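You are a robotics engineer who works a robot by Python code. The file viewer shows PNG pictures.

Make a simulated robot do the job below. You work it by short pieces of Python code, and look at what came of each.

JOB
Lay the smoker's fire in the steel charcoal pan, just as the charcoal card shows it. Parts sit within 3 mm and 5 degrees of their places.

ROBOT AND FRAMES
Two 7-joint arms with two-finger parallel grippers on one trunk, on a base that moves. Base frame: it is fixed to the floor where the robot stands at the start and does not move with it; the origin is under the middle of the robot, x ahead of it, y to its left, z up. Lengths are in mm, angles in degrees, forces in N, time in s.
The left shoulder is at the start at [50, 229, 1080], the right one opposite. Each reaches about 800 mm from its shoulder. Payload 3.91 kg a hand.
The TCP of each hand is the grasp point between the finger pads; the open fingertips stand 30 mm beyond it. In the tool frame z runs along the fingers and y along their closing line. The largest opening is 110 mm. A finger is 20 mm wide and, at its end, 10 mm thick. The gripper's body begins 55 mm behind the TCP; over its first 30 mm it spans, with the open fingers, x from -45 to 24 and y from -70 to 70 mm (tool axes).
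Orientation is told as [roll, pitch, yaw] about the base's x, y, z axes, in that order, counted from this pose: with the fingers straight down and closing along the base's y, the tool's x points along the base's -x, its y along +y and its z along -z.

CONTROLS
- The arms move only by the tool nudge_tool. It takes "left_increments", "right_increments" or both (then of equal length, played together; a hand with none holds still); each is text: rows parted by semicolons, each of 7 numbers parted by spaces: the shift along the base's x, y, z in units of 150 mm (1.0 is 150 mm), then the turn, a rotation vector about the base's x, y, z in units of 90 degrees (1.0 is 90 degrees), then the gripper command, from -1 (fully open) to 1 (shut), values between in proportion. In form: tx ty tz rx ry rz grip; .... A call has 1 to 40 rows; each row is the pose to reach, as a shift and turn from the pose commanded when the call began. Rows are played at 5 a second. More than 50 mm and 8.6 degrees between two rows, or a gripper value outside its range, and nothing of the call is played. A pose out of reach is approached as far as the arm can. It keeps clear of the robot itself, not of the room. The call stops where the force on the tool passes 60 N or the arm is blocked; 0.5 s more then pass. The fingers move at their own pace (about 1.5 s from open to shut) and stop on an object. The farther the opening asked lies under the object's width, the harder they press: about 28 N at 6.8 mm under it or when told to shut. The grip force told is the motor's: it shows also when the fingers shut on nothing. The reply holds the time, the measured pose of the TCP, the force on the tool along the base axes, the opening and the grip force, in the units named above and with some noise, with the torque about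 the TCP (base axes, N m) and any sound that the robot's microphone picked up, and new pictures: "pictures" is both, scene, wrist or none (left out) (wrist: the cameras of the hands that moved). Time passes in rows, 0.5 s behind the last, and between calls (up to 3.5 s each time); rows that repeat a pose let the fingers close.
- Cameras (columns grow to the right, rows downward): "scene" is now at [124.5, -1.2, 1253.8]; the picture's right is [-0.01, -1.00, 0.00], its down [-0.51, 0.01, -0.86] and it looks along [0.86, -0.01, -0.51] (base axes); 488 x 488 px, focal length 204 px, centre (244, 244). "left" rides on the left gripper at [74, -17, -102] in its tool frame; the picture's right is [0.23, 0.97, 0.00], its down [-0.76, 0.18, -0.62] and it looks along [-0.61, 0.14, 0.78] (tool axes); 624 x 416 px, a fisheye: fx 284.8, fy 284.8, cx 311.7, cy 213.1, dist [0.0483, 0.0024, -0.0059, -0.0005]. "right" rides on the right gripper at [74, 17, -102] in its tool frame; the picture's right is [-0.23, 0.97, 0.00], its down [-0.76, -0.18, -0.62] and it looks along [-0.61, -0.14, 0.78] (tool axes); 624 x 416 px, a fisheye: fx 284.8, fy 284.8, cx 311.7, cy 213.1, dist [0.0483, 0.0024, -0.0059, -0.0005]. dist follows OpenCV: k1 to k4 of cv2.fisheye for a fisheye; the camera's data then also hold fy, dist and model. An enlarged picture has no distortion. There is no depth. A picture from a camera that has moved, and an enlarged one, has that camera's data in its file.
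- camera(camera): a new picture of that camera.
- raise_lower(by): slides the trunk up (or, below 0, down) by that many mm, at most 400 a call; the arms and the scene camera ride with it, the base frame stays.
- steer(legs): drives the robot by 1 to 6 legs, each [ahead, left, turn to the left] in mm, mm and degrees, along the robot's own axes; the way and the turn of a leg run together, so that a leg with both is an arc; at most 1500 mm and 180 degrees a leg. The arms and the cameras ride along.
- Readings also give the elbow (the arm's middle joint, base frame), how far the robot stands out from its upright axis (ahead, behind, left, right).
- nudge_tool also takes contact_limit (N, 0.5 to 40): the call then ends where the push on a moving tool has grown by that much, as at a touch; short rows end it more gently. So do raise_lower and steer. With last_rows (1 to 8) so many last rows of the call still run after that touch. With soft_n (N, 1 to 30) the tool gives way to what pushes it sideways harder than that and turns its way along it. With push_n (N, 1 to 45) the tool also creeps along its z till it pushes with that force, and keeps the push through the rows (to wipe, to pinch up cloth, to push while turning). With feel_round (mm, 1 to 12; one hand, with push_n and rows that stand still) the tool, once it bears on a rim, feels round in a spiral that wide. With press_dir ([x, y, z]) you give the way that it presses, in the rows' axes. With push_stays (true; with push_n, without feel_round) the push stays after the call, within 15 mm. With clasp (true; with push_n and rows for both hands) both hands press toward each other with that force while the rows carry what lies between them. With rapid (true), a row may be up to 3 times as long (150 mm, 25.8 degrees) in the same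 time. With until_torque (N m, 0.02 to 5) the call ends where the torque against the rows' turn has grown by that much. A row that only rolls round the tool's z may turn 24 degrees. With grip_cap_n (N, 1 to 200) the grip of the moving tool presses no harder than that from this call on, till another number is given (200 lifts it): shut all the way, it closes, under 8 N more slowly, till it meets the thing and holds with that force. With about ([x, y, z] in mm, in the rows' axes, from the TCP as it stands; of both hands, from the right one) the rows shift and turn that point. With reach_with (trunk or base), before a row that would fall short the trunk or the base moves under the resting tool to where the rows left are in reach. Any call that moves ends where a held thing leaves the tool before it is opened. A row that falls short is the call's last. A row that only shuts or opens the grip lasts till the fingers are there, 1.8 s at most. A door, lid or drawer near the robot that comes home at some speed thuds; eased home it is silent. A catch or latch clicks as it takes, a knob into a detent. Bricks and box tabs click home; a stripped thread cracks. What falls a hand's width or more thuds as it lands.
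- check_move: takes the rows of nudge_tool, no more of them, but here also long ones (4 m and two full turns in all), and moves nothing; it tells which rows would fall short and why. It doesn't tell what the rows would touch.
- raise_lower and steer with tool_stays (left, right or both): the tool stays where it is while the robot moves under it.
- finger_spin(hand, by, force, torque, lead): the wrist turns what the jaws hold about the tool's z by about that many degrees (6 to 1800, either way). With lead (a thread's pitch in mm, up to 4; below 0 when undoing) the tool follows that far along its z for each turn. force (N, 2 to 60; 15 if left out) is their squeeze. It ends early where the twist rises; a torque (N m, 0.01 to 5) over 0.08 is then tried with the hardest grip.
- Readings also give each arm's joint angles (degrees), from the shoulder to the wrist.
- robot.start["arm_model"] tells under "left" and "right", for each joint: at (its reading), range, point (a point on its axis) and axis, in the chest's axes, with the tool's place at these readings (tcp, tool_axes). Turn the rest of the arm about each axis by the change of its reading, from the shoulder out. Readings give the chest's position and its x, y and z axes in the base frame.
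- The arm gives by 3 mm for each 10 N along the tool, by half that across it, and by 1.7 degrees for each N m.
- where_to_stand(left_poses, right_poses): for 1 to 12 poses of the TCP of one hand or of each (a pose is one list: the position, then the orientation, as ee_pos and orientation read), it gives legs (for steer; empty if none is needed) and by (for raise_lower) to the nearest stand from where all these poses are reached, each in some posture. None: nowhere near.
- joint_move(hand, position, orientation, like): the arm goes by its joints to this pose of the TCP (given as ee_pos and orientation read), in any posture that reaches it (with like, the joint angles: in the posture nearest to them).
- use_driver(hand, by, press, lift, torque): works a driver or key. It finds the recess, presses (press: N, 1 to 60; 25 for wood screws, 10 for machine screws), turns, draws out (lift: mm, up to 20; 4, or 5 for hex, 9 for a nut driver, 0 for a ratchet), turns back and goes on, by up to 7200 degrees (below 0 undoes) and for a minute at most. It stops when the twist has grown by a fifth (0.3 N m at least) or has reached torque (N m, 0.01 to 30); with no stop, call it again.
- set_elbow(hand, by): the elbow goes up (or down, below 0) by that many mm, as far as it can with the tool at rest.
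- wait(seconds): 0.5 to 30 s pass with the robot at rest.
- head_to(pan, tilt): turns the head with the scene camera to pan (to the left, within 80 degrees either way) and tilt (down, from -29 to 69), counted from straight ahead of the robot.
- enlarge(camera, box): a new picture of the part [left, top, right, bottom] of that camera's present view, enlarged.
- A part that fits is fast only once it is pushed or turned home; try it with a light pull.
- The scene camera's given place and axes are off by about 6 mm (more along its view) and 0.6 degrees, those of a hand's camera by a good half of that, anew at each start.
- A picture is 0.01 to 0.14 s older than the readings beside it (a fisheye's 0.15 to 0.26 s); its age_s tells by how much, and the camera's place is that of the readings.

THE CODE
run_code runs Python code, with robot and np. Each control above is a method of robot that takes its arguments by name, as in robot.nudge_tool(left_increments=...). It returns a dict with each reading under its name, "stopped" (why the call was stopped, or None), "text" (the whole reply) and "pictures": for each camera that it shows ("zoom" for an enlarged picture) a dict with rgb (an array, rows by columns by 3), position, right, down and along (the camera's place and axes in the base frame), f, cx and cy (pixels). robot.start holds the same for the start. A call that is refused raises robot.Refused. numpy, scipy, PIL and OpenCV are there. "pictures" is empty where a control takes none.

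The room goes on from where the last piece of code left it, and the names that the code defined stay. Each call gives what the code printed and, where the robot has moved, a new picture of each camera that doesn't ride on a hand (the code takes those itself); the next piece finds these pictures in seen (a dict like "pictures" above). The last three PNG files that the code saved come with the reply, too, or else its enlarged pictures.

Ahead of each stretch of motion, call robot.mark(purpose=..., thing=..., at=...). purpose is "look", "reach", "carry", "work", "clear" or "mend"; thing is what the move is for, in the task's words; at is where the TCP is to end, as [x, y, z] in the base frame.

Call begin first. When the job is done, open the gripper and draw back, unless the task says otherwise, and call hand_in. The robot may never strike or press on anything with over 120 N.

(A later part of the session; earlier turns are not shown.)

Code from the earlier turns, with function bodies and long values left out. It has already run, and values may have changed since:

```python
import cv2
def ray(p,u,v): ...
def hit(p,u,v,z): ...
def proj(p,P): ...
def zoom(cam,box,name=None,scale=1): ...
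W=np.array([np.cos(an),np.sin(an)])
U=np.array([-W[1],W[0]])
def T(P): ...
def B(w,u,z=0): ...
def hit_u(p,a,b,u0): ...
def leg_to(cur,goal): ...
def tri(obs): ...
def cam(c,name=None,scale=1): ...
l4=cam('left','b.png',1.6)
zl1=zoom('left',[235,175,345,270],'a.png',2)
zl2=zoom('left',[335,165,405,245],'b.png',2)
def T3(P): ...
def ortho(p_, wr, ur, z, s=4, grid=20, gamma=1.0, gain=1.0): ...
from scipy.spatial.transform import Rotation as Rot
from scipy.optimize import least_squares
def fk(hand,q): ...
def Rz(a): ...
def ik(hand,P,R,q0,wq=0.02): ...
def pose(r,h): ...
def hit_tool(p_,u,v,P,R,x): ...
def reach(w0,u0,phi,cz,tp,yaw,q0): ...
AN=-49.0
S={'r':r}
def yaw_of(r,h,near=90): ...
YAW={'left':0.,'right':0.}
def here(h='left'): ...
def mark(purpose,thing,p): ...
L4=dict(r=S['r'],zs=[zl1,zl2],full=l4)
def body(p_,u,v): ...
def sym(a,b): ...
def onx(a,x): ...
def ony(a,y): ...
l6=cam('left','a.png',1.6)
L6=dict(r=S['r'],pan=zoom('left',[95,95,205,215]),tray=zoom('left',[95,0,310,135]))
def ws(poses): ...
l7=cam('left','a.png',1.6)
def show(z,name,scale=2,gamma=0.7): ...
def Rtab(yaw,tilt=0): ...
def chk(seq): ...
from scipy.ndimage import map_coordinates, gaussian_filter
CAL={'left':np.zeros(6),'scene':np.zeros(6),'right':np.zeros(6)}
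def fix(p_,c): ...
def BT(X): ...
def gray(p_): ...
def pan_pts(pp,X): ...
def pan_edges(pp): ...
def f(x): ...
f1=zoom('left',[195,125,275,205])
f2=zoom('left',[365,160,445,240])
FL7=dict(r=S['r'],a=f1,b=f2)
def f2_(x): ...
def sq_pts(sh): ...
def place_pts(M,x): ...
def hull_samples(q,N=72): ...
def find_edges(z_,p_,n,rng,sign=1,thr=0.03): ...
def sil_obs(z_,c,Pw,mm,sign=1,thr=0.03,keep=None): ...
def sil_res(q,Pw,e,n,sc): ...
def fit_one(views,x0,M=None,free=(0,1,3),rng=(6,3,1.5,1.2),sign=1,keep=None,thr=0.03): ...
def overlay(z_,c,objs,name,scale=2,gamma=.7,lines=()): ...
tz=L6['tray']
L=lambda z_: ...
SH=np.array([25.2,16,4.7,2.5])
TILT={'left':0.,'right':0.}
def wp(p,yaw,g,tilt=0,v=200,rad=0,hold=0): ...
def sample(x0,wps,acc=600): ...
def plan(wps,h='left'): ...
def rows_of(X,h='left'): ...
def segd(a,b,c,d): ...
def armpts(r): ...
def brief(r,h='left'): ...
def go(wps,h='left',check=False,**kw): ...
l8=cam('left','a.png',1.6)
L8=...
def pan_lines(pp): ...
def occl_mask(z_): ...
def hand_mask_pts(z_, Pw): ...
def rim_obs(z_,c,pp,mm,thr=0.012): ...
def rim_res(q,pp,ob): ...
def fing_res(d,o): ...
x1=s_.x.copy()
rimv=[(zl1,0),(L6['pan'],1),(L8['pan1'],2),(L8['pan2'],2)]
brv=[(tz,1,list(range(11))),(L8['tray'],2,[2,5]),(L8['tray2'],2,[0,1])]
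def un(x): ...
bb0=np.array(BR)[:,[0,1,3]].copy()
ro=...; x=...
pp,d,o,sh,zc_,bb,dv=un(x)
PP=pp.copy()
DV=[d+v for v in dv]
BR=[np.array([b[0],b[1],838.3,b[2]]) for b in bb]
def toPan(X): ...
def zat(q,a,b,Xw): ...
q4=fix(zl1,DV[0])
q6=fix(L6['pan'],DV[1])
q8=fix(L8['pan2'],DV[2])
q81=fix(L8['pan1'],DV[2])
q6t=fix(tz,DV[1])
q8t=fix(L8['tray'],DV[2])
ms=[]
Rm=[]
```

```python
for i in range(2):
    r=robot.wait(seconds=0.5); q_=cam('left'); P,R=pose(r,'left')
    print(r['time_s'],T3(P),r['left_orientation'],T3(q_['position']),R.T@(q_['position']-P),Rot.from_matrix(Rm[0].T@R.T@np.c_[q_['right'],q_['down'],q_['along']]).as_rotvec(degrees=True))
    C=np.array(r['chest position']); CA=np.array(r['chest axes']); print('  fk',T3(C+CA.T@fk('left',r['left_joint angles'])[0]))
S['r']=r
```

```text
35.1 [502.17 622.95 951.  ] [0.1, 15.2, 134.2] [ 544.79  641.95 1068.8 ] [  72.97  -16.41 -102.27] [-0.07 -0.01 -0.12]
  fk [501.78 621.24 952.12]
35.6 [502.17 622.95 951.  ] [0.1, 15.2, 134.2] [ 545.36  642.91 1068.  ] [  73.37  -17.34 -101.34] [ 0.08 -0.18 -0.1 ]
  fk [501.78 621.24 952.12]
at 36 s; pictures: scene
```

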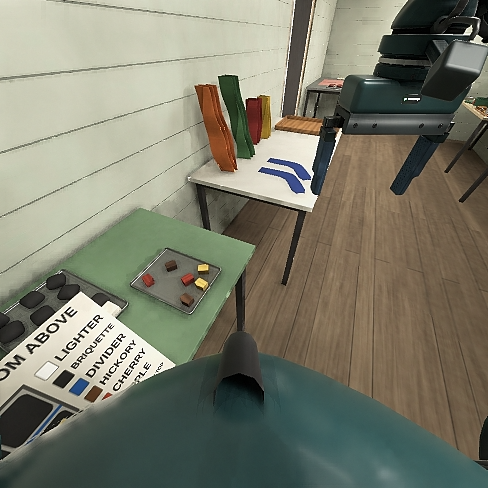

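```python
g1=cv2.cvtColor(l8['rgb'],cv2.COLOR_RGB2GRAY).astype(np.float32); g2=cv2.cvtColor(q_['rgb'],cv2.COLOR_RGB2GRAY).astype(np.float32)
print(cv2.phaseCorrelate(g1[40:220,200:520],g2[40:220,200:520]),cv2.phaseCorrelate(g1[260:400,100:520],g2[260:400,100:520]))
M0=np.array([73.6,-17.2,-101.8]); RM0=Rot.from_matrix(np.array(Rm)).mean().as_matrix()
def att(z_,r_):
    P,R=pose(r_,'left'); z_['position']=P+R@M0; z_['right'],z_['down'],z_['along']=(R@RM0).T; z_['r']=r_; return z_
for z_ in (zl1,zl2,l4): att(z_,L4['r'])
for z_ in (L6['pan'],tz,l6): att(z_,L6['r'])
for z_ in (f1,f2,l7): att(z_,FL7['r'])
for z_ in list(L8.values())+[l8]: att(z_,S['r'])
x[53:]=0
def refit(x,iters,sig=(.3,.05)):
  for mm in iters:
    pp,d,o,sh,zc_,bb,dv=un(x); M=sq_pts(sh)
    ro=[(z_,v,rim_obs(z_,d+dv[v],pp,min(mm,1.5))) for z_,v in rimv]; bo=[]
    for z_,v,ids in brv:
        om=occl_mask(z_)
        for i in ids:
            e,n,sc=sil_obs(z_,d+dv[v],place_pts(M,[bb[i,0],bb[i,1],zc_,bb[i,2]]),mm*1.3,1,0.025)
            k=om[e[:,1].astype(int),e[:,0].astype(int)]==0; bo.append((z_,v,i,e[k],n[k],sc))
    def g(x):
        pp,d,o,sh,zc_,bb,dv=un(x); M=sq_pts(sh)
        a=[rim_res(fix(z_,d+dv[v]),pp,ob)/.5 for z_,v,ob in ro]
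        b=[sil_res(fix(z_,d+dv[v]),place_pts(M,[bb[i,0],bb[i,1],zc_,bb[i,2]]),e,n,sc)/.8 for z_,v,i,e,n,sc in bo if len(e)]
        return np.concatenate(a+b+[fing_res(d,o),d[:3]/3,d[3:]/.3,(dv/([sig[0]]*3+[sig[1]]*3)).ravel(),[(sh[1]-15.7)/.2]])
    s_=least_squares(g,x,loss='soft_l1',f_scale=1,max_nfev=10); x=s_.x
  print(s_.cost,[(len(ob),np.std(rim_res(fix(z_,x[7:13]+un(x)[6][v]),x[:7],ob)).round(2)) for z_,v,ob in ro]); return x
x[16]=15.7;x[18]=2.5
x=refit(x,(2.5,1.5,1.0,1.0))
for a in un(x): print(a)
```

```text
((0.300341193301108, 0.4768532212714689), 0.9890099324120416) ((0.2345429214295507, 0.26492842250698345), 0.9572542697313882)
73.71110707363147 [(107, np.float64(0.16)), (167, np.float64(0.1)), (113, np.float64(0.17)), (39, np.float64(0.13))]
[442.04 799.26  -1.03  94.4  113.51 861.33   4.31]
[-0.83 -2.18  0.55 -0.03 -0.16 -0.29]
[0.84 9.79]
[25.98 15.65  4.58  2.61]
838.693946075651
[[517.12 453.19 -31.67]
 [516.19 529.1    2.88]
 [533.59 620.38   2.52]
 [437.98 460.73 -57.22]
 [429.06 546.29  -7.54]
 [459.67 614.39 -13.93]
 [359.13 524.02 -22.44]
 [358.21 603.51   6.22]
 [319.57 442.86   1.14]
 [281.32 525.18  -0.22]
 [284.72 589.01  12.32]]
[[ 0.06 -0.09  0.62  0.05  0.03 -0.01]
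 [ 0.22  0.11 -0.75 -0.02  0.03 -0.1 ]
 [-0.07 -0.06 -0.01 -0.02 -0.1   0.08]]
at 36 s; pictures: none, as the robot has not moved
```

```python
pp,d,o,sh,zc_,bb,dv=un(x); CAL['left']=d+np.array([0,0,0,0,-0.05,0.03]); PP=pp.copy(); SH=sh.copy(); SH[0]=25.7
BR=[np.array([b[0],b[1],838.5,b[2]]) for b in bb]
def lz(box): return att(zoom('left',box),S['r'])
def lfull(name=None,scale=1.6): return att(cam('left',name,scale),S['r'])
def fromPan(w,u): return PP[:2]+Rz(PP[2])[:2,:2]@[w,u]
def Rt(yaw,tilt=0): return Rz(-AN)@Rtab(yaw,tilt)
def tcp_for(c,yaw,tilt,off): return np.array(c,float)-Rt(yaw,tilt)@np.array(off,float)
CELL={(r_,c_):np.array([61.*(r_-2),81.-54*(c_-1)]) for r_ in (1,2,3) for c_ in (1,2,3,4)}
ZB=840.0
def up(p,dz): return np.array(p,float)+[0,0,dz]
b=BR[2]; yaw=180+b[3]; off=[0,0,25.3]
pg=tcp_for(b[:3],yaw,15,off); print(pg)
mark('reach','briquette for far row, second place',pg)
r=go([wp(pg-Rt(yaw,15)[:,2]*40,yaw,64,15,v=150,rad=20),wp(pg,yaw,64,15,v=80,hold=1),wp(pg,yaw,44,15,hold=2)],grip_cap_n=14)
```

```text
[527.05 620.09 862.94]
t 38.0 stop None | tcp [525.7 613.  885.4] oerr [-3.77 -0.08 -0.43] F [-12.6, 5.7, 44.8] grip 46.4 4.0 | elb [ 254.  719. 1230.] card 165 191 q [  72.   71. -122.   44.  -59.   39.   33.] cz 1278.7
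at 38 s; pictures: scene
```

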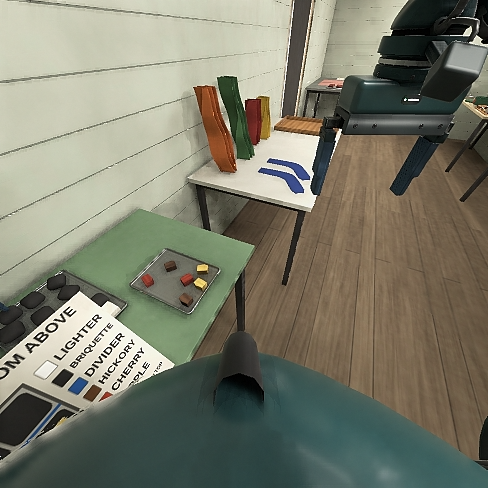

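```python
l9=lfull('a.png'); z9=lz([220,90,420,290]); 
overlay(z9,'left',[place_pts(sq_pts(SH),x_) for x_ in BR[:6]],'b.png',1.6)
print(S['X']); print(r['left_torque'])
```

```text
[[506.83 621.89 935.15 182.85  15.    65.36]
 [514.53 620.27 908.8  182.61  15.    64.37]
 [520.1  619.83 888.83 182.53  15.    64.02]
 [524.17 619.97 873.69 182.52  15.    64.  ]
 [527.05 620.09 862.94 182.52  15.    64.  ]
 [527.05 620.09 862.94 182.52  15.    64.  ]
 [527.05 620.09 862.94 182.52  15.    44.  ]
 [527.05 620.09 862.94 182.52  15.    44.  ]
 [527.05 620.09 862.94 182.52  15.    44.  ]]
[-0.68, 1.3, -0.35]
at 38 s; pictures: a.png, b.png
```

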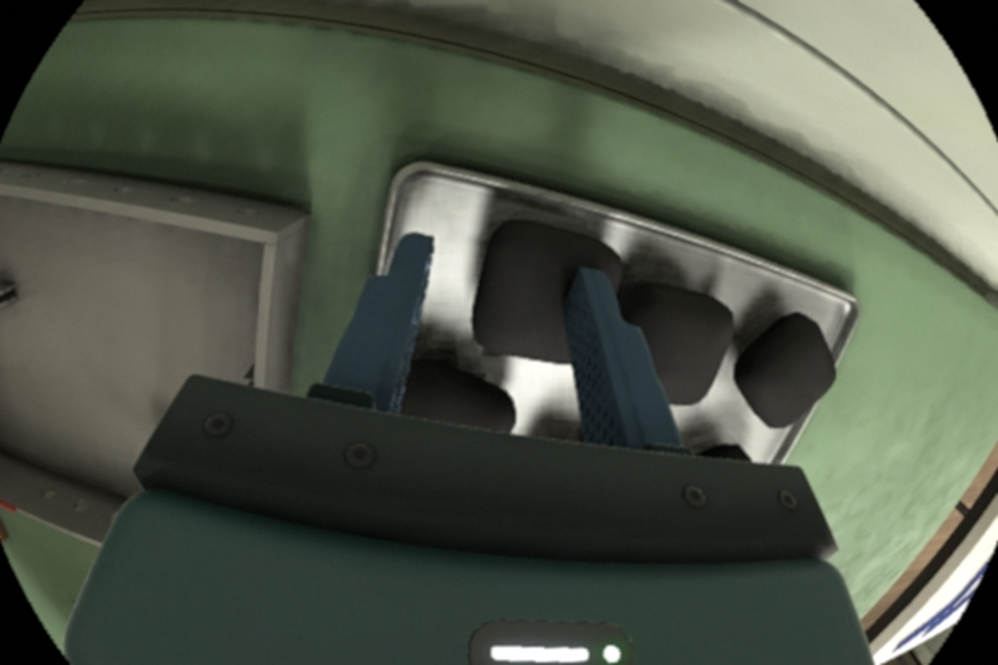

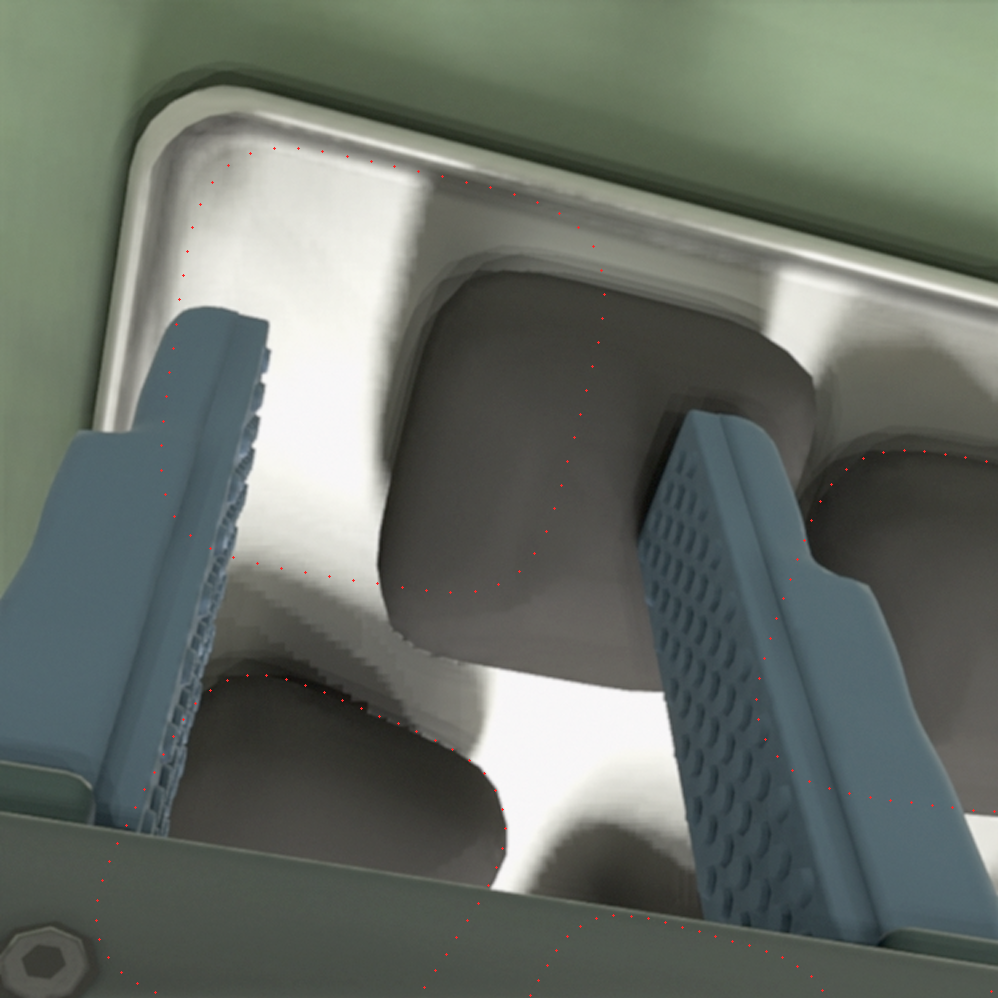

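```python
print(L8['tray']['r']['left_joint angles'],S['r']['left_joint angles'],L8['tray']['r']['chest position'],S['r']['chest position'],S['r']['chest axes'])
rw=L8['tray']['r']; Pw_,Rw_=pose(rw,'left')
CMD={'P':B(*pg)+(B(503,622,950)-Pw_),'R':Rtab(yaw,15)@Rw_.T@Rtab(183,15)}
print(T3(CMD['P']))
NOM=np.r_[pg,yaw,15,44]      # nominal pose that my paths start from
def plan(wps,x0):
    out=[]; cur=[]
    for w in wps:
        cur.append(w)
        if w['hold'] or w is wps[-1]:
            X=np.array([w['x']]) if len(cur)==1 and np.allclose(w['x'][:5],x0[:5],atol=0.02) else sample(x0,cur,acc=ACC)
            out+=list(X)+[X[-1]]*max(0,int(w['hold'])); x0=X[-1]; cur=[]
    return np.array(out)
ACC=400
BIAS={'P':np.zeros(3),'R':np.zeros(3)}   # commanded minus reached, measured in free air
def go(wps,check=False,x0=None,trim=None,**kw):
    global NOM
    r0=S['r']
    if trim is True:
        P,R=pose(r0,'left'); BIAS['P']=CMD['P']-P; BIAS['R']=Rot.from_matrix(CMD['R']@R.T).as_rotvec()
    if trim is False: BIAS['P']=np.zeros(3); BIAS['R']=np.zeros(3)
    X=plan(wps,NOM if x0 is None else x0); rows=[]
    for x_ in X:
        Pc=B(*x_[:3])+BIAS['P']; Rc=Rot.from_rotvec(BIAS['R']).as_matrix()@Rtab(x_[3],x_[4])
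        rows.append(np.r_[(Pc-CMD['P'])/150,Rot.from_matrix(Rc@CMD['R'].T).as_rotvec(degrees=True)/90,np.clip(1-x_[5]/55,-1,1)])
    s_='; '.join(' '.join('%.5f'%v for v in q) for q in rows)
    c=robot.check_move(left_increments=s_)
    if check or 'every row is in reach' not in c['text']:
        print(len(X),'rows:',c['text'])
        if check: return X
        raise RuntimeError('not in reach')
    r=robot.nudge_tool(left_increments=s_,**kw); S['r']=r; S['X']=X
    NOM=X[-1].copy(); CMD['P']=Pc; CMD['R']=Rc; YAW['left']=NOM[3]; TILT['left']=NOM[4]
    print(len(X),'rows, aim',NOM.round(1)); brief(r)
    if r['stopped']:
        CMD['P'],CMD['R']=pose(r,'left'); NOM[:3]=T3(CMD['P']); NOM[5]=r['left_grip_width']; print(r['text']); raise RuntimeError('stopped')
    return r
mark('mend','briquette for far row, second place',(517,594,905))
r=go([wp((525,617,893),yaw,46,15,v=50,rad=5),wp((519,600,906),yaw,66,15,v=50)])
l10=lfull('a.png'); z10=lz([240,70,440,270])
```

```text
[96.2, 85.4, -126.9, 67.0, -90.2, 52.1, 53.4] [72.0, 71.0, -122.5, 43.6, -59.2, 39.0, 33.3] [904.5, 442.7, 1278.9] [900.6, 448.9, 1278.7] [[-0.4017, -0.9158, 0.003], [0.9158, -0.4017, 0.0066], [-0.0048, 0.0054, 1.0]]
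[527.88 619.14 861.94]
6 rows, aim [519.  600.  906.  182.5  15.   66. ]
t 39.6 stop None | tcp [517.6 601.6 906.7] oerr [0.19 0.01 0.13] F [0.1, 0.3, -0.2] grip 66.2 0.0 | elb [ 253.  730. 1254.] card 181 209 q [  83.   74. -128.   53.  -75.   44.   47.] cz 1277.8
at 40 s; pictures: scene, a.png
```

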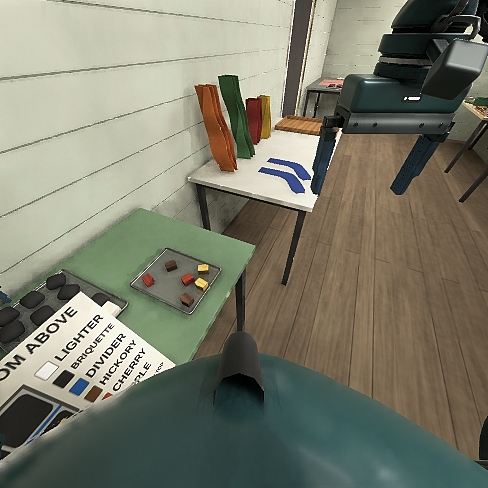

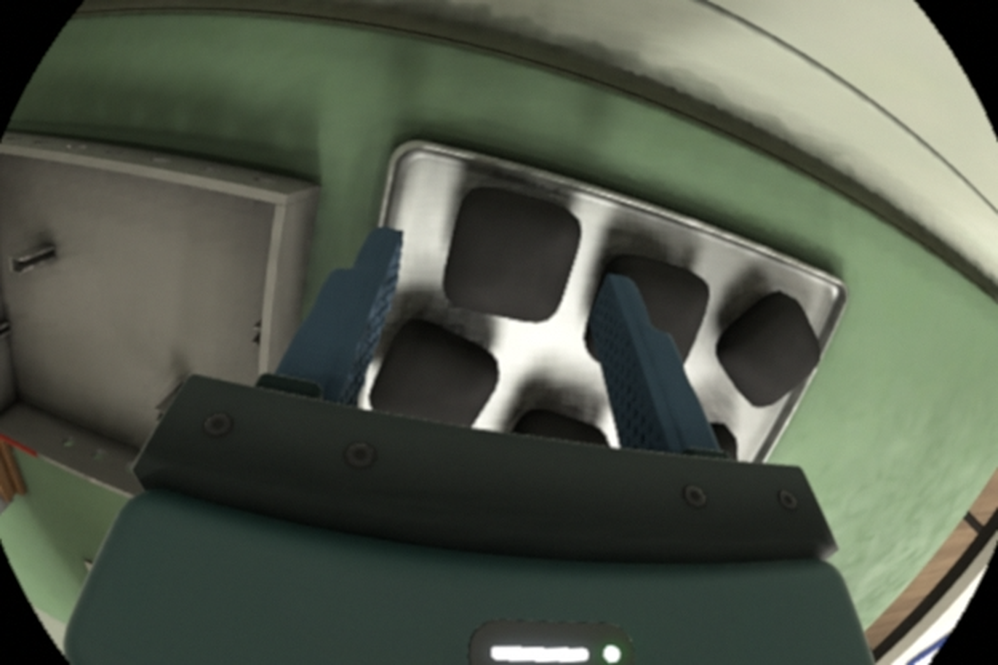

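```python
def keepf(z_):
    om=occl_mask(z_)
    def k(p_,n):
        a=np.clip(p_[:,0].astype(int),0,om.shape[1]-1); b=np.clip(p_[:,1].astype(int),0,om.shape[0]-1); return om[b,a]==0
    return k
def fitb(z_,x0,rng=(5,3,1.5,1.2),**kw):
    o=fit_one([(z_,'left')],x0,rng=rng,keep=keepf(z_),**kw); return o
c=T3(hit(fix(l10,'left'),513/1.6,255/1.6,838.5)); print(c)
o=fitb(z10,[*c,0]); print(o); nb=o[0]
print(fitb(z10,BR[5],rng=(3,1.5,1.2)),BR[5]); print(fitb(z10,BR[1],rng=(3,1.5,1.2)),BR[1])
overlay(z10,'left',[place_pts(sq_pts(SH),x_) for x_ in [nb,BR[1],BR[5]]],'b.png',1.6)
print(S['r']['chest position'],S['r']['robot x, y, heading'])
```

```text
[525.54 595.18 838.5 ]
(array([524.76, 595.53, 838.5 ,   0.53]), 69, np.float64(0.18148470848805798))
(array([458.44, 613.61, 838.5 , -13.51]), 40, np.float64(0.1509506713905356)) [459.67 614.39 838.5  -13.93]
(array([514.93, 528.27, 838.5 ,   1.87]), 50, np.float64(0.17781276572514212)) [516.19 529.1  838.5    2.88]
[905.9, 443.4, 1277.8] [905.8, 442.3, -113.7]
at 40 s; pictures: b.png
```

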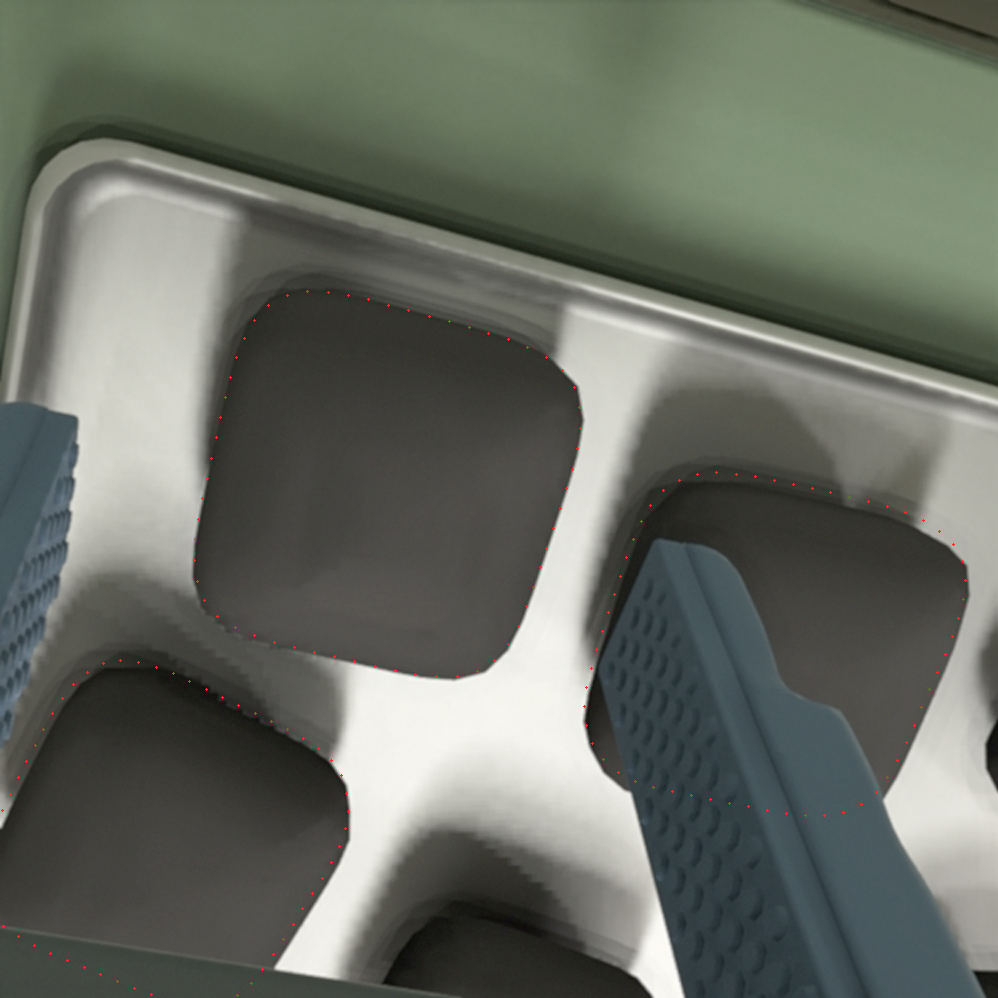

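```python
yaw=181.; pg=tcp_for([nb[0],598,838.5],yaw,15,off); print(pg)
mark('reach','briquette for far row, second place',pg)
x0=np.r_[T3(np.array(S['r']['left_ee_pos'])),NOM[3:]]
r=go([wp(up(pg,27),yaw,62,15,v=25,rad=6),wp(pg,yaw,62,15,v=25,hold=1)],x0=x0,trim=True,contact_limit=4)
l11=lfull('a.png')
```

```text
[518.22 597.89 862.94]
10 rows, aim [518.2 597.9 862.9 181.   15.   62. ]
t 42.0 stop None | tcp [518.7 596.3 862.3] oerr [-0.19 -0.1  -0.25] F [-1.3, 0.4, -0.2] grip 62.3 0.0 | elb [ 251.  704. 1225.] card 161 185 q [  71.   68. -124.   44.  -65.   39.   39.] cz 1277.8
at 42 s; pictures: scene, a.png
```

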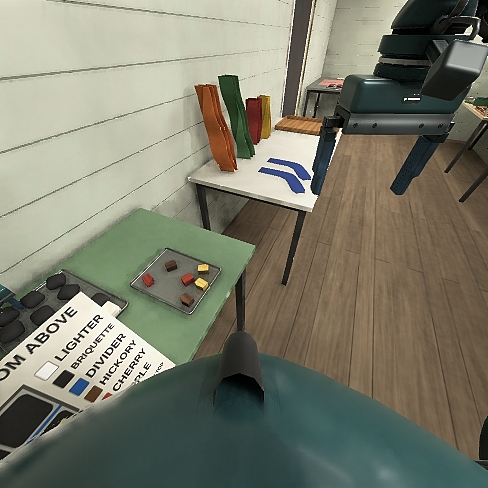

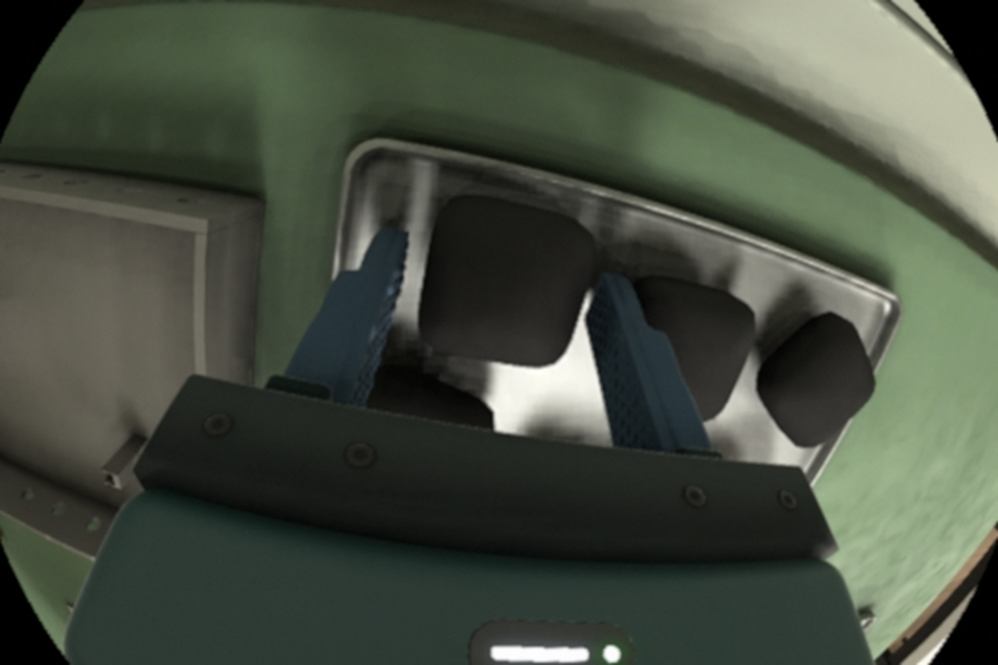

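```python
z11=lz([240,100,400,260]); z11b=lz([440,160,570,290])
print(fitb(z11,nb,rng=(3,1.5,1.2)),nb); print(fitb(z11b,BR[0],rng=(3,1.5,1.2)),BR[0])
cw=fromPan(*CELL[3,2]); py=180+PP[2]
pp_=tcp_for([*cw,ZB],py,15,off); print(pp_)
mark('carry','briquette for far row, second place',pp_)
r=go([wp(pg,yaw,44,15,hold=2),wp(up(pg,70),yaw,44,15,v=100,rad=30),wp(up(pp_,70)-[0,25,0],py,44,15,v=160,rad=20),wp(up(pp_,45),py,44,15,v=60)],grip_cap_n=14)
l12=lfull('a.png')
```

```text
(array([525.89, 595.5 , 838.5 ,  -1.7 ]), 64, np.float64(0.16113029458388176)) [524.76 595.53 838.5    0.53]
(array([516.41, 452.19, 838.5 , -33.71]), 54, np.float64(0.19338840132154728)) [517.12 453.19 838.5  -31.67]
[496.97 825.27 864.44]
16 rows, aim [497.  825.3 909.4 179.   15.   44. ]
t 46.3 stop None | tcp [496.7 824.5 910. ] oerr [-0.39 -0.29 -0.27] F [0.2, -0.1, -0.6] grip 50.4 13.3 | elb [ 207.  858. 1268.] card 190 195 q [  88.  100. -135.   58.  -64.   37.   14.] cz 1282.3
at 46 s; pictures: scene, a.png
```

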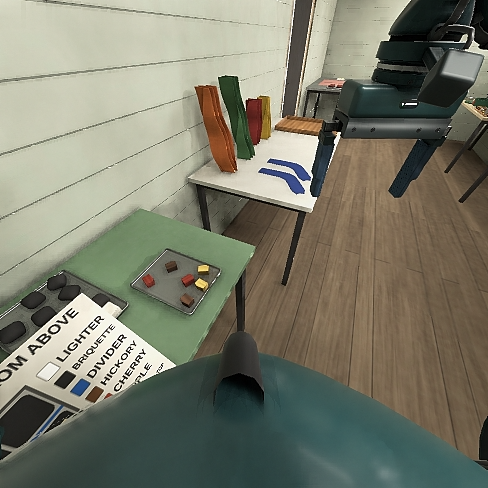

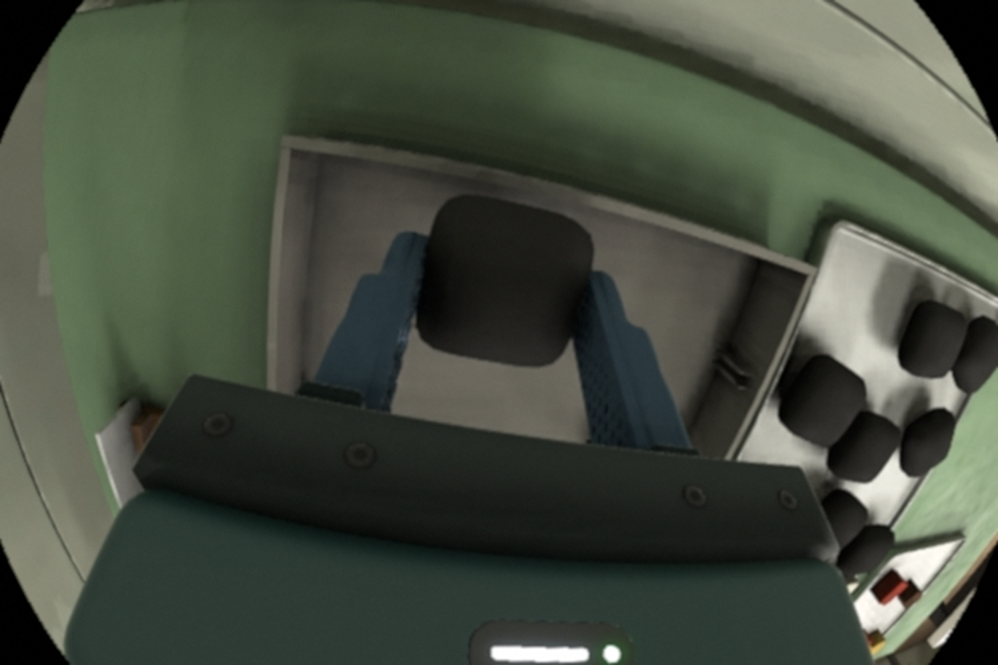

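```python
def box_for(Pw,pad=8,minw=104):
    uv=proj(fix(lfull_last,'left'),Pw); lo=uv.min(0)-pad; hi=uv.max(0)+pad; c=(lo+hi)/2; h=max((hi-lo).max(),minw)/2
    h=min(h,207); c=np.clip(c,[h,h],[624-h,416-h]); return [c[0]-h,c[1]-h,c[0]+h,c[1]+h]
def look_pan(boxes=None,free=(0,1,2),name=None):
    boxes=boxes or [[110,40,350,280],[300,60,540,300]]
    zs=[lz(b) for b in boxes]; pp=PP.copy(); free=list(free)
    for mm in (2.2,1.4,1.0):
        ob=[(fix(z_,'left'),rim_obs(z_,'left',pp,mm)) for z_ in zs]
        def g(y):
            p_=pp.copy(); p_[free]=y; return np.concatenate([rim_res(q,p_,o) for q,o in ob if len(o)]+[(y-PP[free])*0.1])
        s_=least_squares(g,pp[free],loss='cauchy',f_scale=0.35); pp[free]=s_.x
    cnt=np.bincount(np.concatenate([o[:,0] for q,o in ob]).astype(int),minlength=8)
    print('pan',pp[[0,1,2,5]],'d',(pp-PP)[[0,1,2,5]],'n',cnt,'med',np.median(abs(s_.fun)).round(2))
    if name: overlay(zs[0],'left',[],name,1.6,lines=pan_lines(pp))
    return pp
def look_held(dz,M=None,name='b.png',sign=1):
    z_=lz([250,105,390,245]); t=T3(np.array(S['r']['left_ee_pos'])); c=t+Rt(NOM[3],NOM[4])[:,2]*dz/np.cos(np.radians(NOM[4]))
    o=fitb(z_,[*c,NOM[3]],M=M,rng=(3,1.5,1.2),sign=sign); 
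    if name: overlay(z_,'left',[place_pts(sq_pts(SH) if M is None else M,o[0])],name,1.5)
    print('held: centre-tcp',o[0][:3]-t,'dyaw',round(o[0][3]-NOM[3],1),o[1:]); return o[0][:3]-t,o[0][3]-NOM[3]
pv=look_pan(name='a.png'); look_pan(free=(0,1,2,5))
hd=look_held(23.8)
```

```text
pan [442.01 797.34  -1.26 861.33] d [-0.03 -1.92 -0.23  0.  ] n [13 10  0  0 13 28  0  0] med 0.09
pan [442.14 798.39  -1.27 862.42] d [ 0.1  -0.87 -0.24  1.09] n [13 16 12  0 13 27 12  0] med 0.13
held: centre-tcp [  7.13  -0.68 -23.8 ] dyaw -0.9 (60, np.float64(0.20573693502290777))
at 46 s; pictures: a.png, b.png
```

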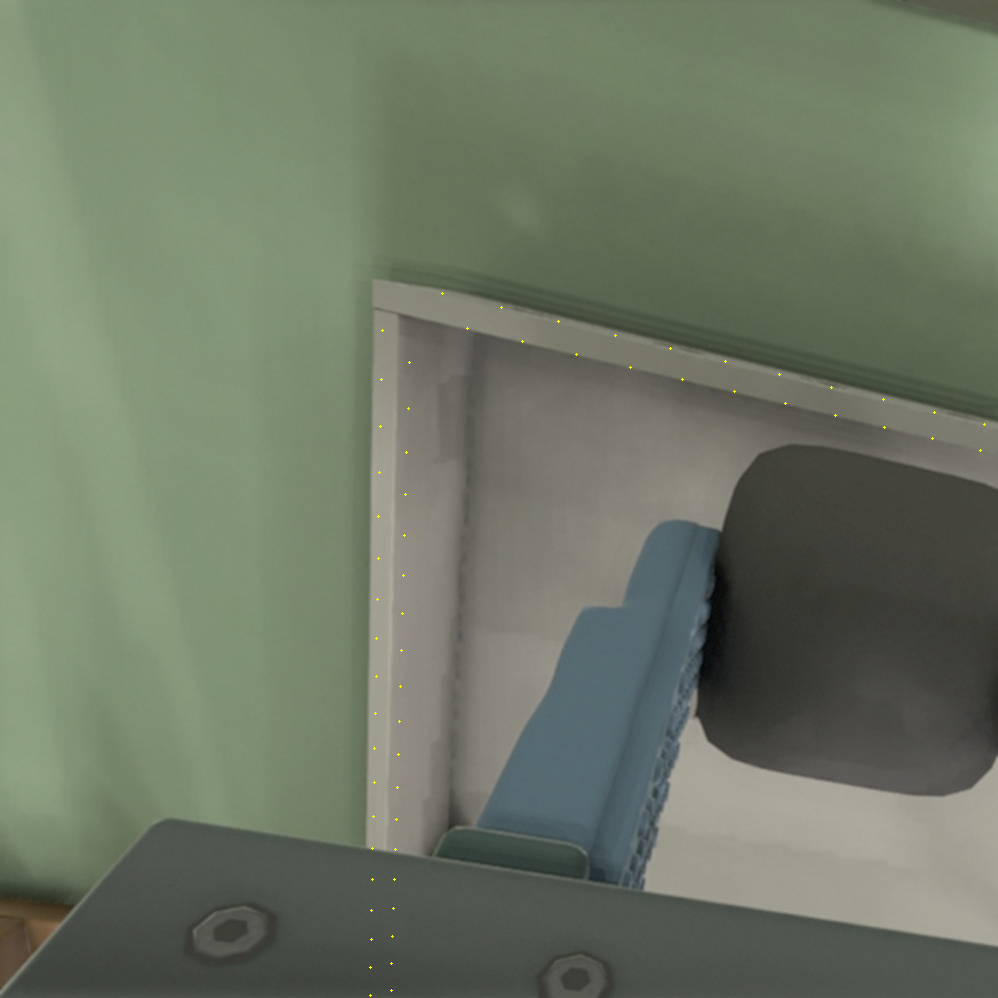

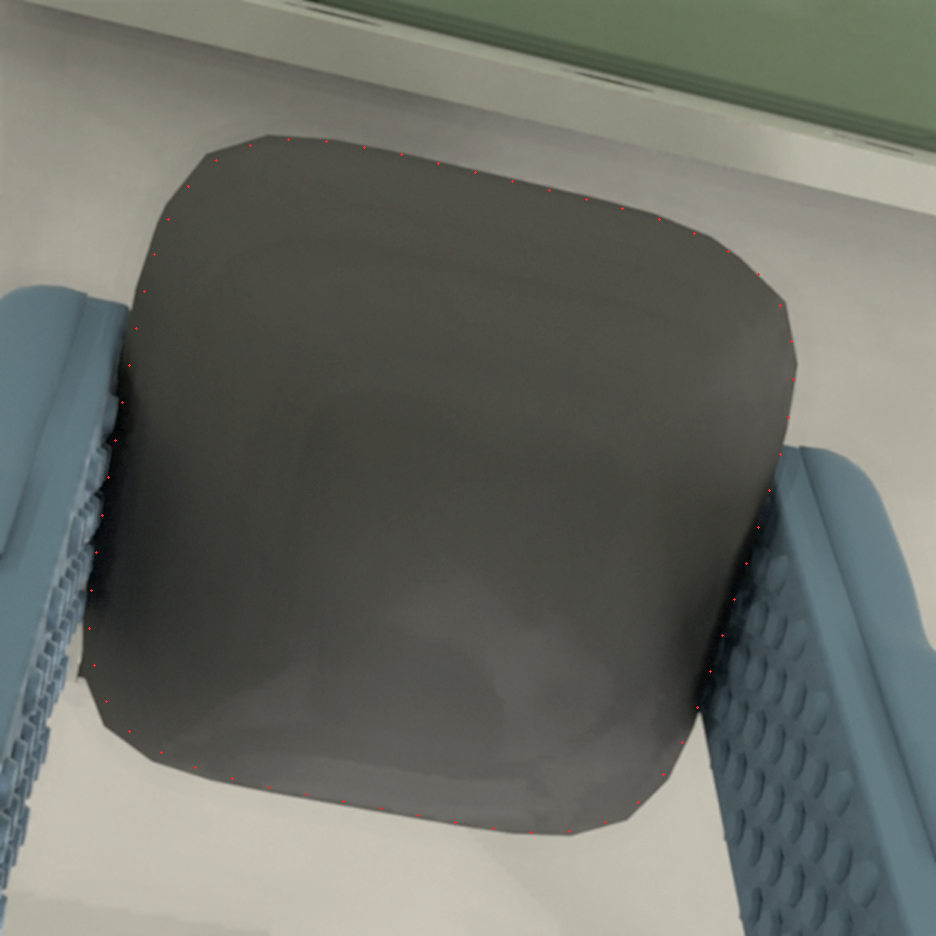

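```python
def rim_search(zs,pp):
    best=None; pre=[]
    E=pan_edges(pp)
    for z_ in zs:
        q=fix(z_,'left'); om=occl_mask(z_); g_=gray(z_).mean(2); Pw=np.concatenate([pan_pts(pp,e) for e in E]); uv=proj(q,Pw); nn=[]
        for k,e in enumerate(E):
            u_=uv[k*24:k*24+24]; d=np.gradient(u_,axis=0); n=np.c_[d[:,1],-d[:,0]]; n/=np.linalg.norm(n,axis=1)[:,None]
            n*=np.sign(((u_-uv[(k+4)%8*24:(k+4)%8*24+24])*n).sum(1))[:,None]; nn.append(n)
        nn=np.concatenate(nn); ok=(uv.min(1)>8)&(uv.max(1)<616)&((Pw-q['position'])@q['along']>0)&~hand_mask_pts(z_,Pw)
        ok[ok]&=om[uv[ok,1].astype(int),uv[ok,0].astype(int)]==0
        if ok.sum(): pre.append((q,g_,Pw[ok],nn[ok]))
    for dz in np.arange(-2,2.1,1):
      for dw in np.arange(-3,3.1,.5):
        for du in np.arange(-3,3.1,.5):
            s_=0; dd=np.r_[dw*W+du*U,dz]
            for q,g_,Pw,n in pre:
                uv=proj(q,Pw+dd)-.5; a=uv-n*2; b=uv+n*2
                s_+=np.clip(map_coordinates(g_,[a[:,1],a[:,0]],order=1)-map_coordinates(g_,[b[:,1],b[:,0]],order=1),-.15,.15).sum()
            if best is None or s_>best[0]: best=(s_,dw,du,dz)
    p_=pp.copy(); p_[[0,1,5]]+=best[1:]; return p_
def look_pan(boxes=None,name=None):
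    boxes=boxes or [[110,40,350,280],[300,60,540,300]]
    zs=[lz(b) for b in boxes]; pp=rim_search(zs,PP); free=[0,1,2,5]
    for mm in (1.3,1.0):
        ob=[(fix(z_,'left'),rim_obs(z_,'left',pp,mm)) for z_ in zs]
        def g(y):
            p_=pp.copy(); p_[free]=y; return np.concatenate([rim_res(q,p_,o) for q,o in ob if len(o)]+[(y-PP[free])*[.15,.15,1,.4]])
        s_=least_squares(g,pp[free],loss='cauchy',f_scale=0.35); pp[free]=s_.x
    cnt=np.bincount(np.concatenate([o[:,0] for q,o in ob]).astype(int),minlength=8)
    print('pan',pp[[0,1,2,5]],'d',(pp-PP)[[0,1,2,5]],'n',cnt,'med',np.median(abs(s_.fun)).round(2))
    if name: overlay(zs[0],'left',[],name,1.6,lines=pan_lines(pp))
    return pp
SH[0]=26.0
pv=look_pan(); hd,dy=look_held(23.8,name=None)
def cellp(pv,w,u): return pv[:2]+Rz(pv[2])[:2,:2]@[w,u]
def now(): return np.r_[T3(np.array(S['r']['left_ee_pos'])),NOM[3:]]
tp=np.r_[cellp(pv,62,27),ZB+pv[5]-PP[5]]-hd; py=180+pv[2]+0.5; print(tp,now())
mark('carry','briquette for far row, second place',tp)
r=go([wp(up(tp,36),py,44,15,v=25,rad=4),wp(tp,py,44,15,v=25,hold=1)],x0=now(),trim=True,contact_limit=5)
l13=lfull('a.png')
```

```text
pan [442.14 798.39  -1.27 862.42] d [ 0.1  -0.87 -0.24  1.09] n [13 16 12  0 13 27 12  0] med 0.14
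held: centre-tcp [  7.02  -0.46 -23.8 ] dyaw -0.4 (58, np.float64(0.07540252691232217))
[497.7  824.46 864.89] [496.65 824.51 910.   178.97  15.    44.  ]
11 rows, aim [497.7 824.5 864.9 179.2  15.   44. ]
t 48.9 stop None | tcp [498.9 826.  864.8] oerr [-0.09  0.4   0.04] F [1.5, 0.5, -0.5] grip 50.4 13.2 | elb [ 232.  810. 1255.] card 180 195 q [  77.   88. -148.   50.  -28.   28.   -3.] cz 1276.5
at 49 s; pictures: scene, a.png
```

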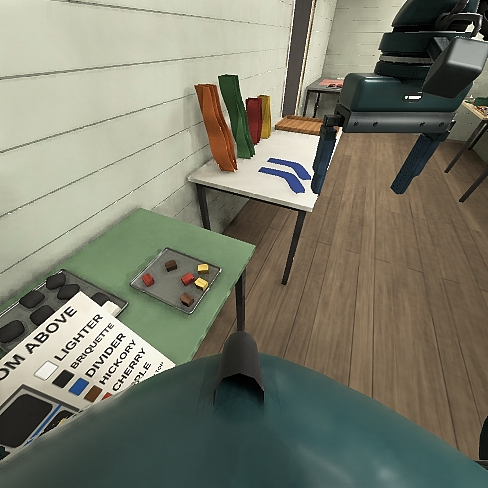

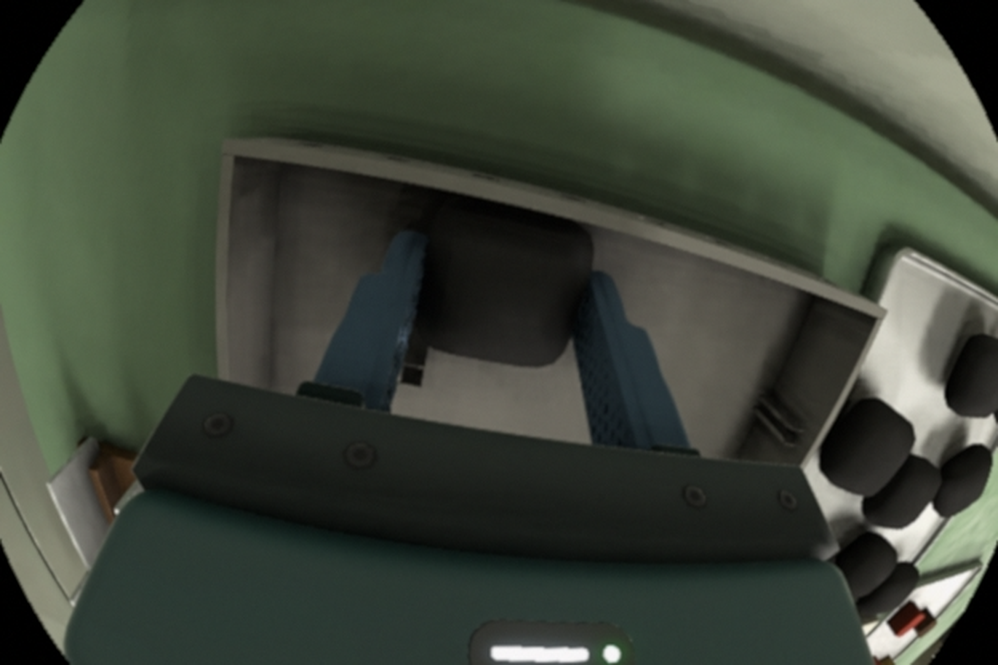

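```python
pv2=look_pan(boxes=[[120,50,350,280],[330,70,570,310]],name='a.png')
def inpan(pv,c): return Rz(pv[2])[:2,:2].T@(np.array(c[:2])-pv[:2])
c=now()[:3]+hd; print(inpan(pv2,c),'height over floor',c[2]-(ZB+pv2[5]-PP[5]))
z_=lz([230,100,400,270]); show(z_,'b.png',1.6,.5)
```

```text
pan [442.58 799.44  -1.21 861.54] d [ 0.54  0.18 -0.17  0.21] n [ 5 19  9  0  8 25  9  0] med 0.13
[62.76 27.44] height over floor 0.7861125020424424
at 49 s; pictures: a.png, b.png
```

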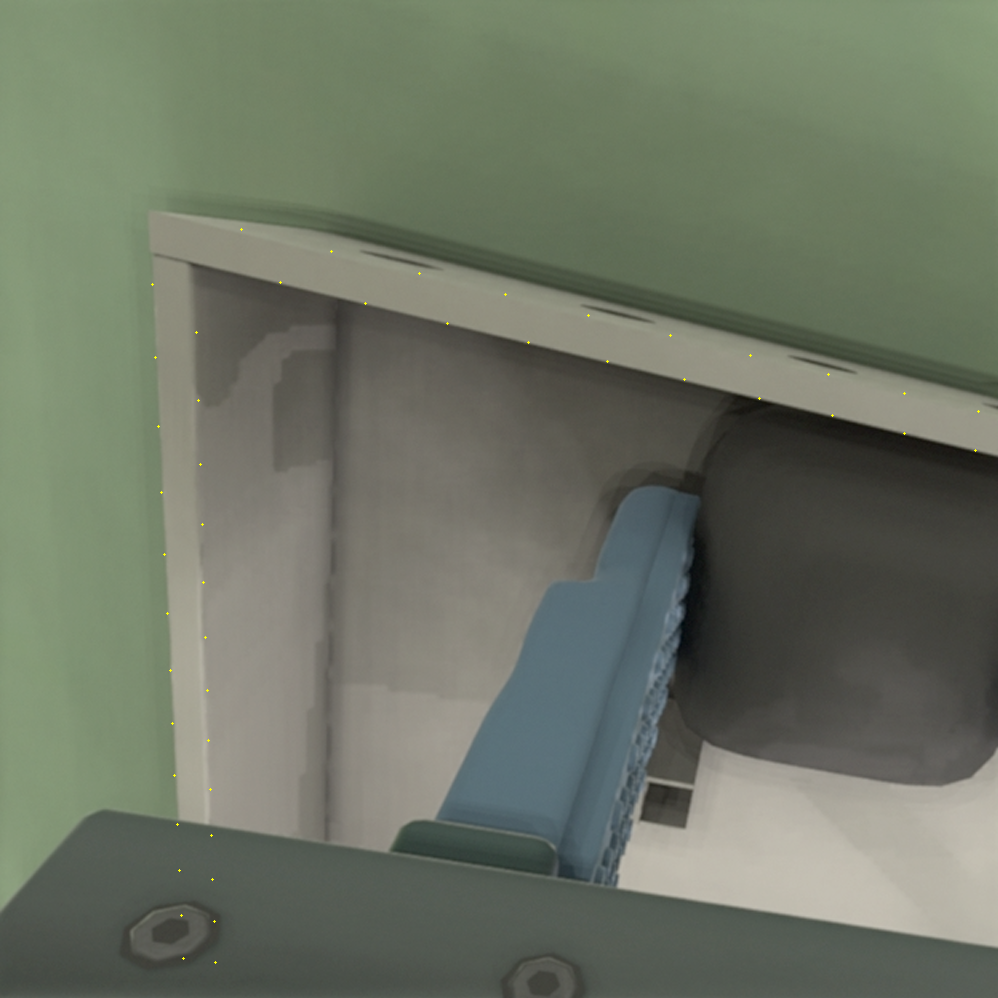

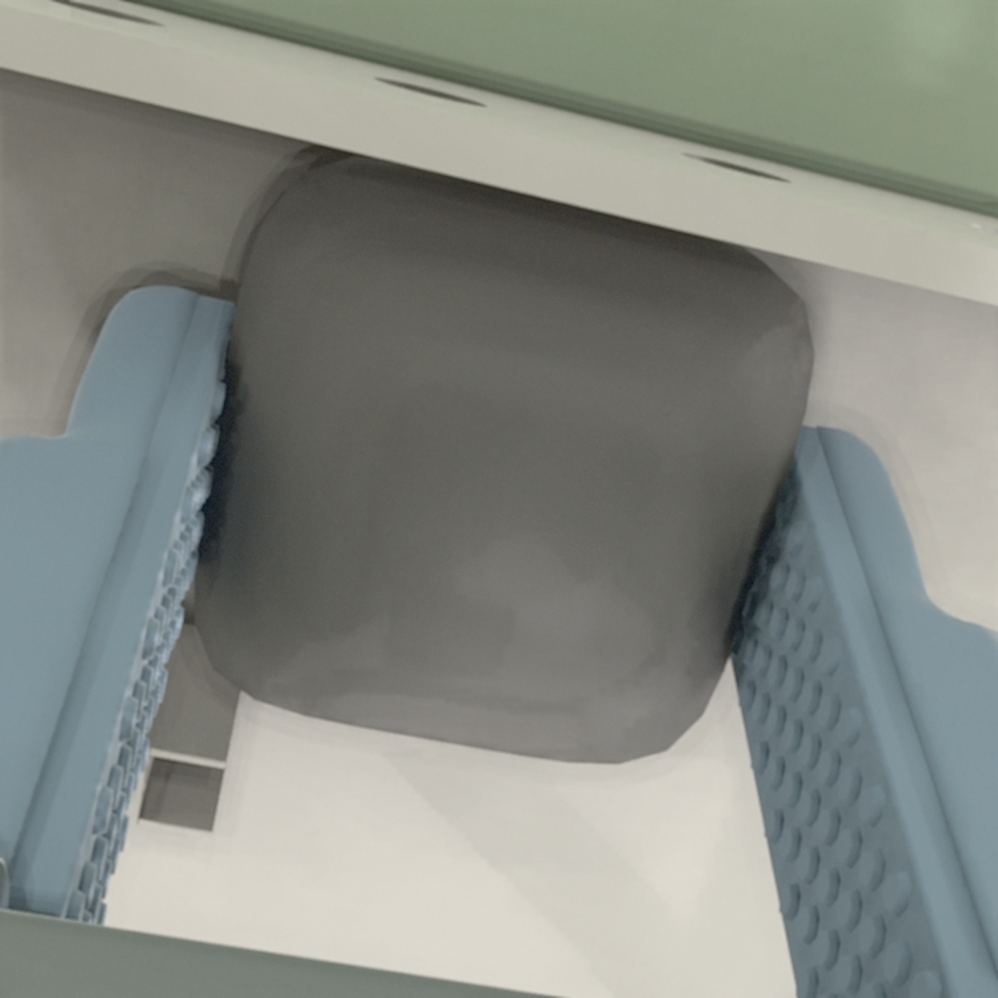

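```python
def outline(b,a=26.):
    th=np.linspace(0,2*np.pi,120); r_=a*(abs(np.cos(th))**4.6+abs(np.sin(th))**4.6)**(-1/4.6)
    return np.c_[r_*np.cos(th),r_*np.sin(th)]@Rz(b[3])[:2,:2].T+b[:2]
LIGHTER=np.array([263.,452.,838.,0.])
def clear(c,yaw,opening,others,lean=0):
    res=[]
    for s_ in (1,-1):
        m=1e9
        for o in others:
            p_=(outline(o)-np.array(c[:2]))@Rz(yaw)[:2,:2]
            dx=np.maximum(abs(p_[:,0]-lean/2)-10-abs(lean)/2,0); dy=abs(s_*p_[:,1]-(opening/2+5))-5
            m=min(m,np.where(dx>0,np.hypot(dx,np.maximum(dy,0)),dy).min())
        res.append(round(m,1))
    return res
left_=[0,1,3,4,5,6,7,8,9,10]
for i in left_:
    oth=[BR[j] for j in left_ if j!=i]+[LIGHTER]
    print(i,BR[i],[clear(BR[i],BR[i][3]+k,52,oth) for k in (0,90)])
p0=NOM[:3]+[-0.5,0,-1.2]
mark('clear','briquette for far row, second place',up(p0,60))
b=BR[1]; yaw=180+b[3]; pg=tcp_for(b[:3],yaw,15,off)
r=go([wp(p0,py,44,15,v=20,hold=1),wp(p0,py,62,15,hold=1),wp(up(p0,32),py,62,15,v=50)])
```

```text
0 [517.12 453.19 838.5  -31.67] [[np.float64(14.6), np.float64(31.0)], [np.float64(13.4), np.float64(57.6)]]
1 [516.19 529.1  838.5    2.88] [[np.float64(36.0), np.float64(8.6)], [np.float64(25.4), np.float64(44.8)]]
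3 [437.98 460.73 838.5  -57.22] [[np.float64(20.8), np.float64(54.6)], [np.float64(23.7), np.float64(22.6)]]
4 [429.06 546.29 838.5   -7.54] [[np.float64(10.6), np.float64(18.7)], [np.float64(5.7), np.float64(24.8)]]
5 [459.67 614.39 838.5  -13.93] [[np.float64(72.4), np.float64(10.4)], [np.float64(38.5), np.float64(42.9)]]
6 [359.13 524.02 838.5  -22.44] [[np.float64(16.7), np.float64(24.0)], [np.float64(14.7), np.float64(10.8)]]
7 [358.21 603.51 838.5    6.22] [[np.float64(43.4), np.float64(12.7)], [np.float64(12.1), np.float64(29.9)]]
8 [319.57 442.86 838.5    1.14] [[np.float64(20.6), np.float64(27.6)], [np.float64(-4.9), np.float64(41.8)]]
9 [281.32 525.18 838.5   -0.22] [[np.float64(-0.4), np.float64(11.2)], [np.float64(29.7), np.float64(11.9)]]
10 [284.72 589.01 838.5   12.32] [[np.float64(42.3), np.float64(0.6)], [np.float64(23.4), np.float64(12.0)]]
8 rows, aim [497.2 824.5 895.7 179.2  15.   62. ]
t 51.2 stop None | tcp [499.5 824.9 893.8] oerr [0.01 0.4  0.07] F [-1.0, 0.3, -0.4] grip 62.2 0.1 | elb [ 217.  844. 1269.] card 189 199 q [  78.   96. -134.   56.  -53.   34.   10.] cz 1278.8
at 51 s; pictures: scene
```

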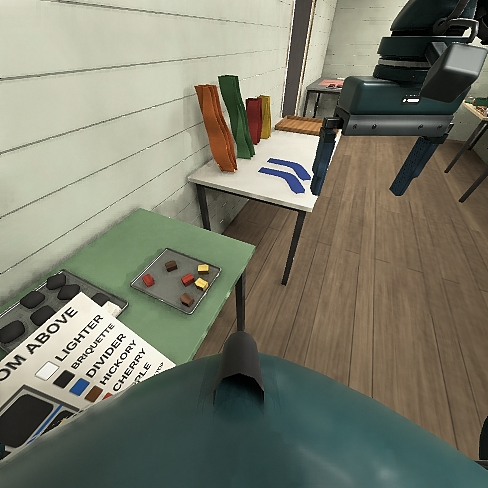

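```python
PL={}
def look_placed(keys,pv,name='b.png',M=None,rng=(3,1.5,1.2),thr=0.02):
    global lfull_last
    lfull_last=lfull(); out={}
    for k in keys:
        x0=np.r_[cellp(pv,*PL[k][:2]),ZB+pv[5]-PP[5],pv[2]+PL[k][2]]; Pw=place_pts(sq_pts(SH) if M is None else M,x0)
        z_=lz(box_for(Pw,12)); o=fitb(z_,x0,M=M,rng=rng,thr=thr); c=inpan(pv,o[0]); out[k]=np.r_[c,o[0][3]-pv[2]]
        print(k,'at',out[k],'err',c-CELL[k],o[1],round(o[2],2))
        if name: overlay(z_,'left',[place_pts(sq_pts(SH) if M is None else M,o[0])],name,1.5,.55)
    return out
PL[3,2]=np.array([62.3,27.4,0])
pv=look_pan(); look_placed([(3,2)],pv)
```

```text
pan [444.43 797.86  -1.13 860.91] d [ 2.39 -1.4  -0.1  -0.42] n [ 5 14 11  0 11 27 11  0] med 0.15
(3, 2) at [62.24 27.82  0.84] err [1.24 0.82] 69 0.1
at 51 s; pictures: b.png
```

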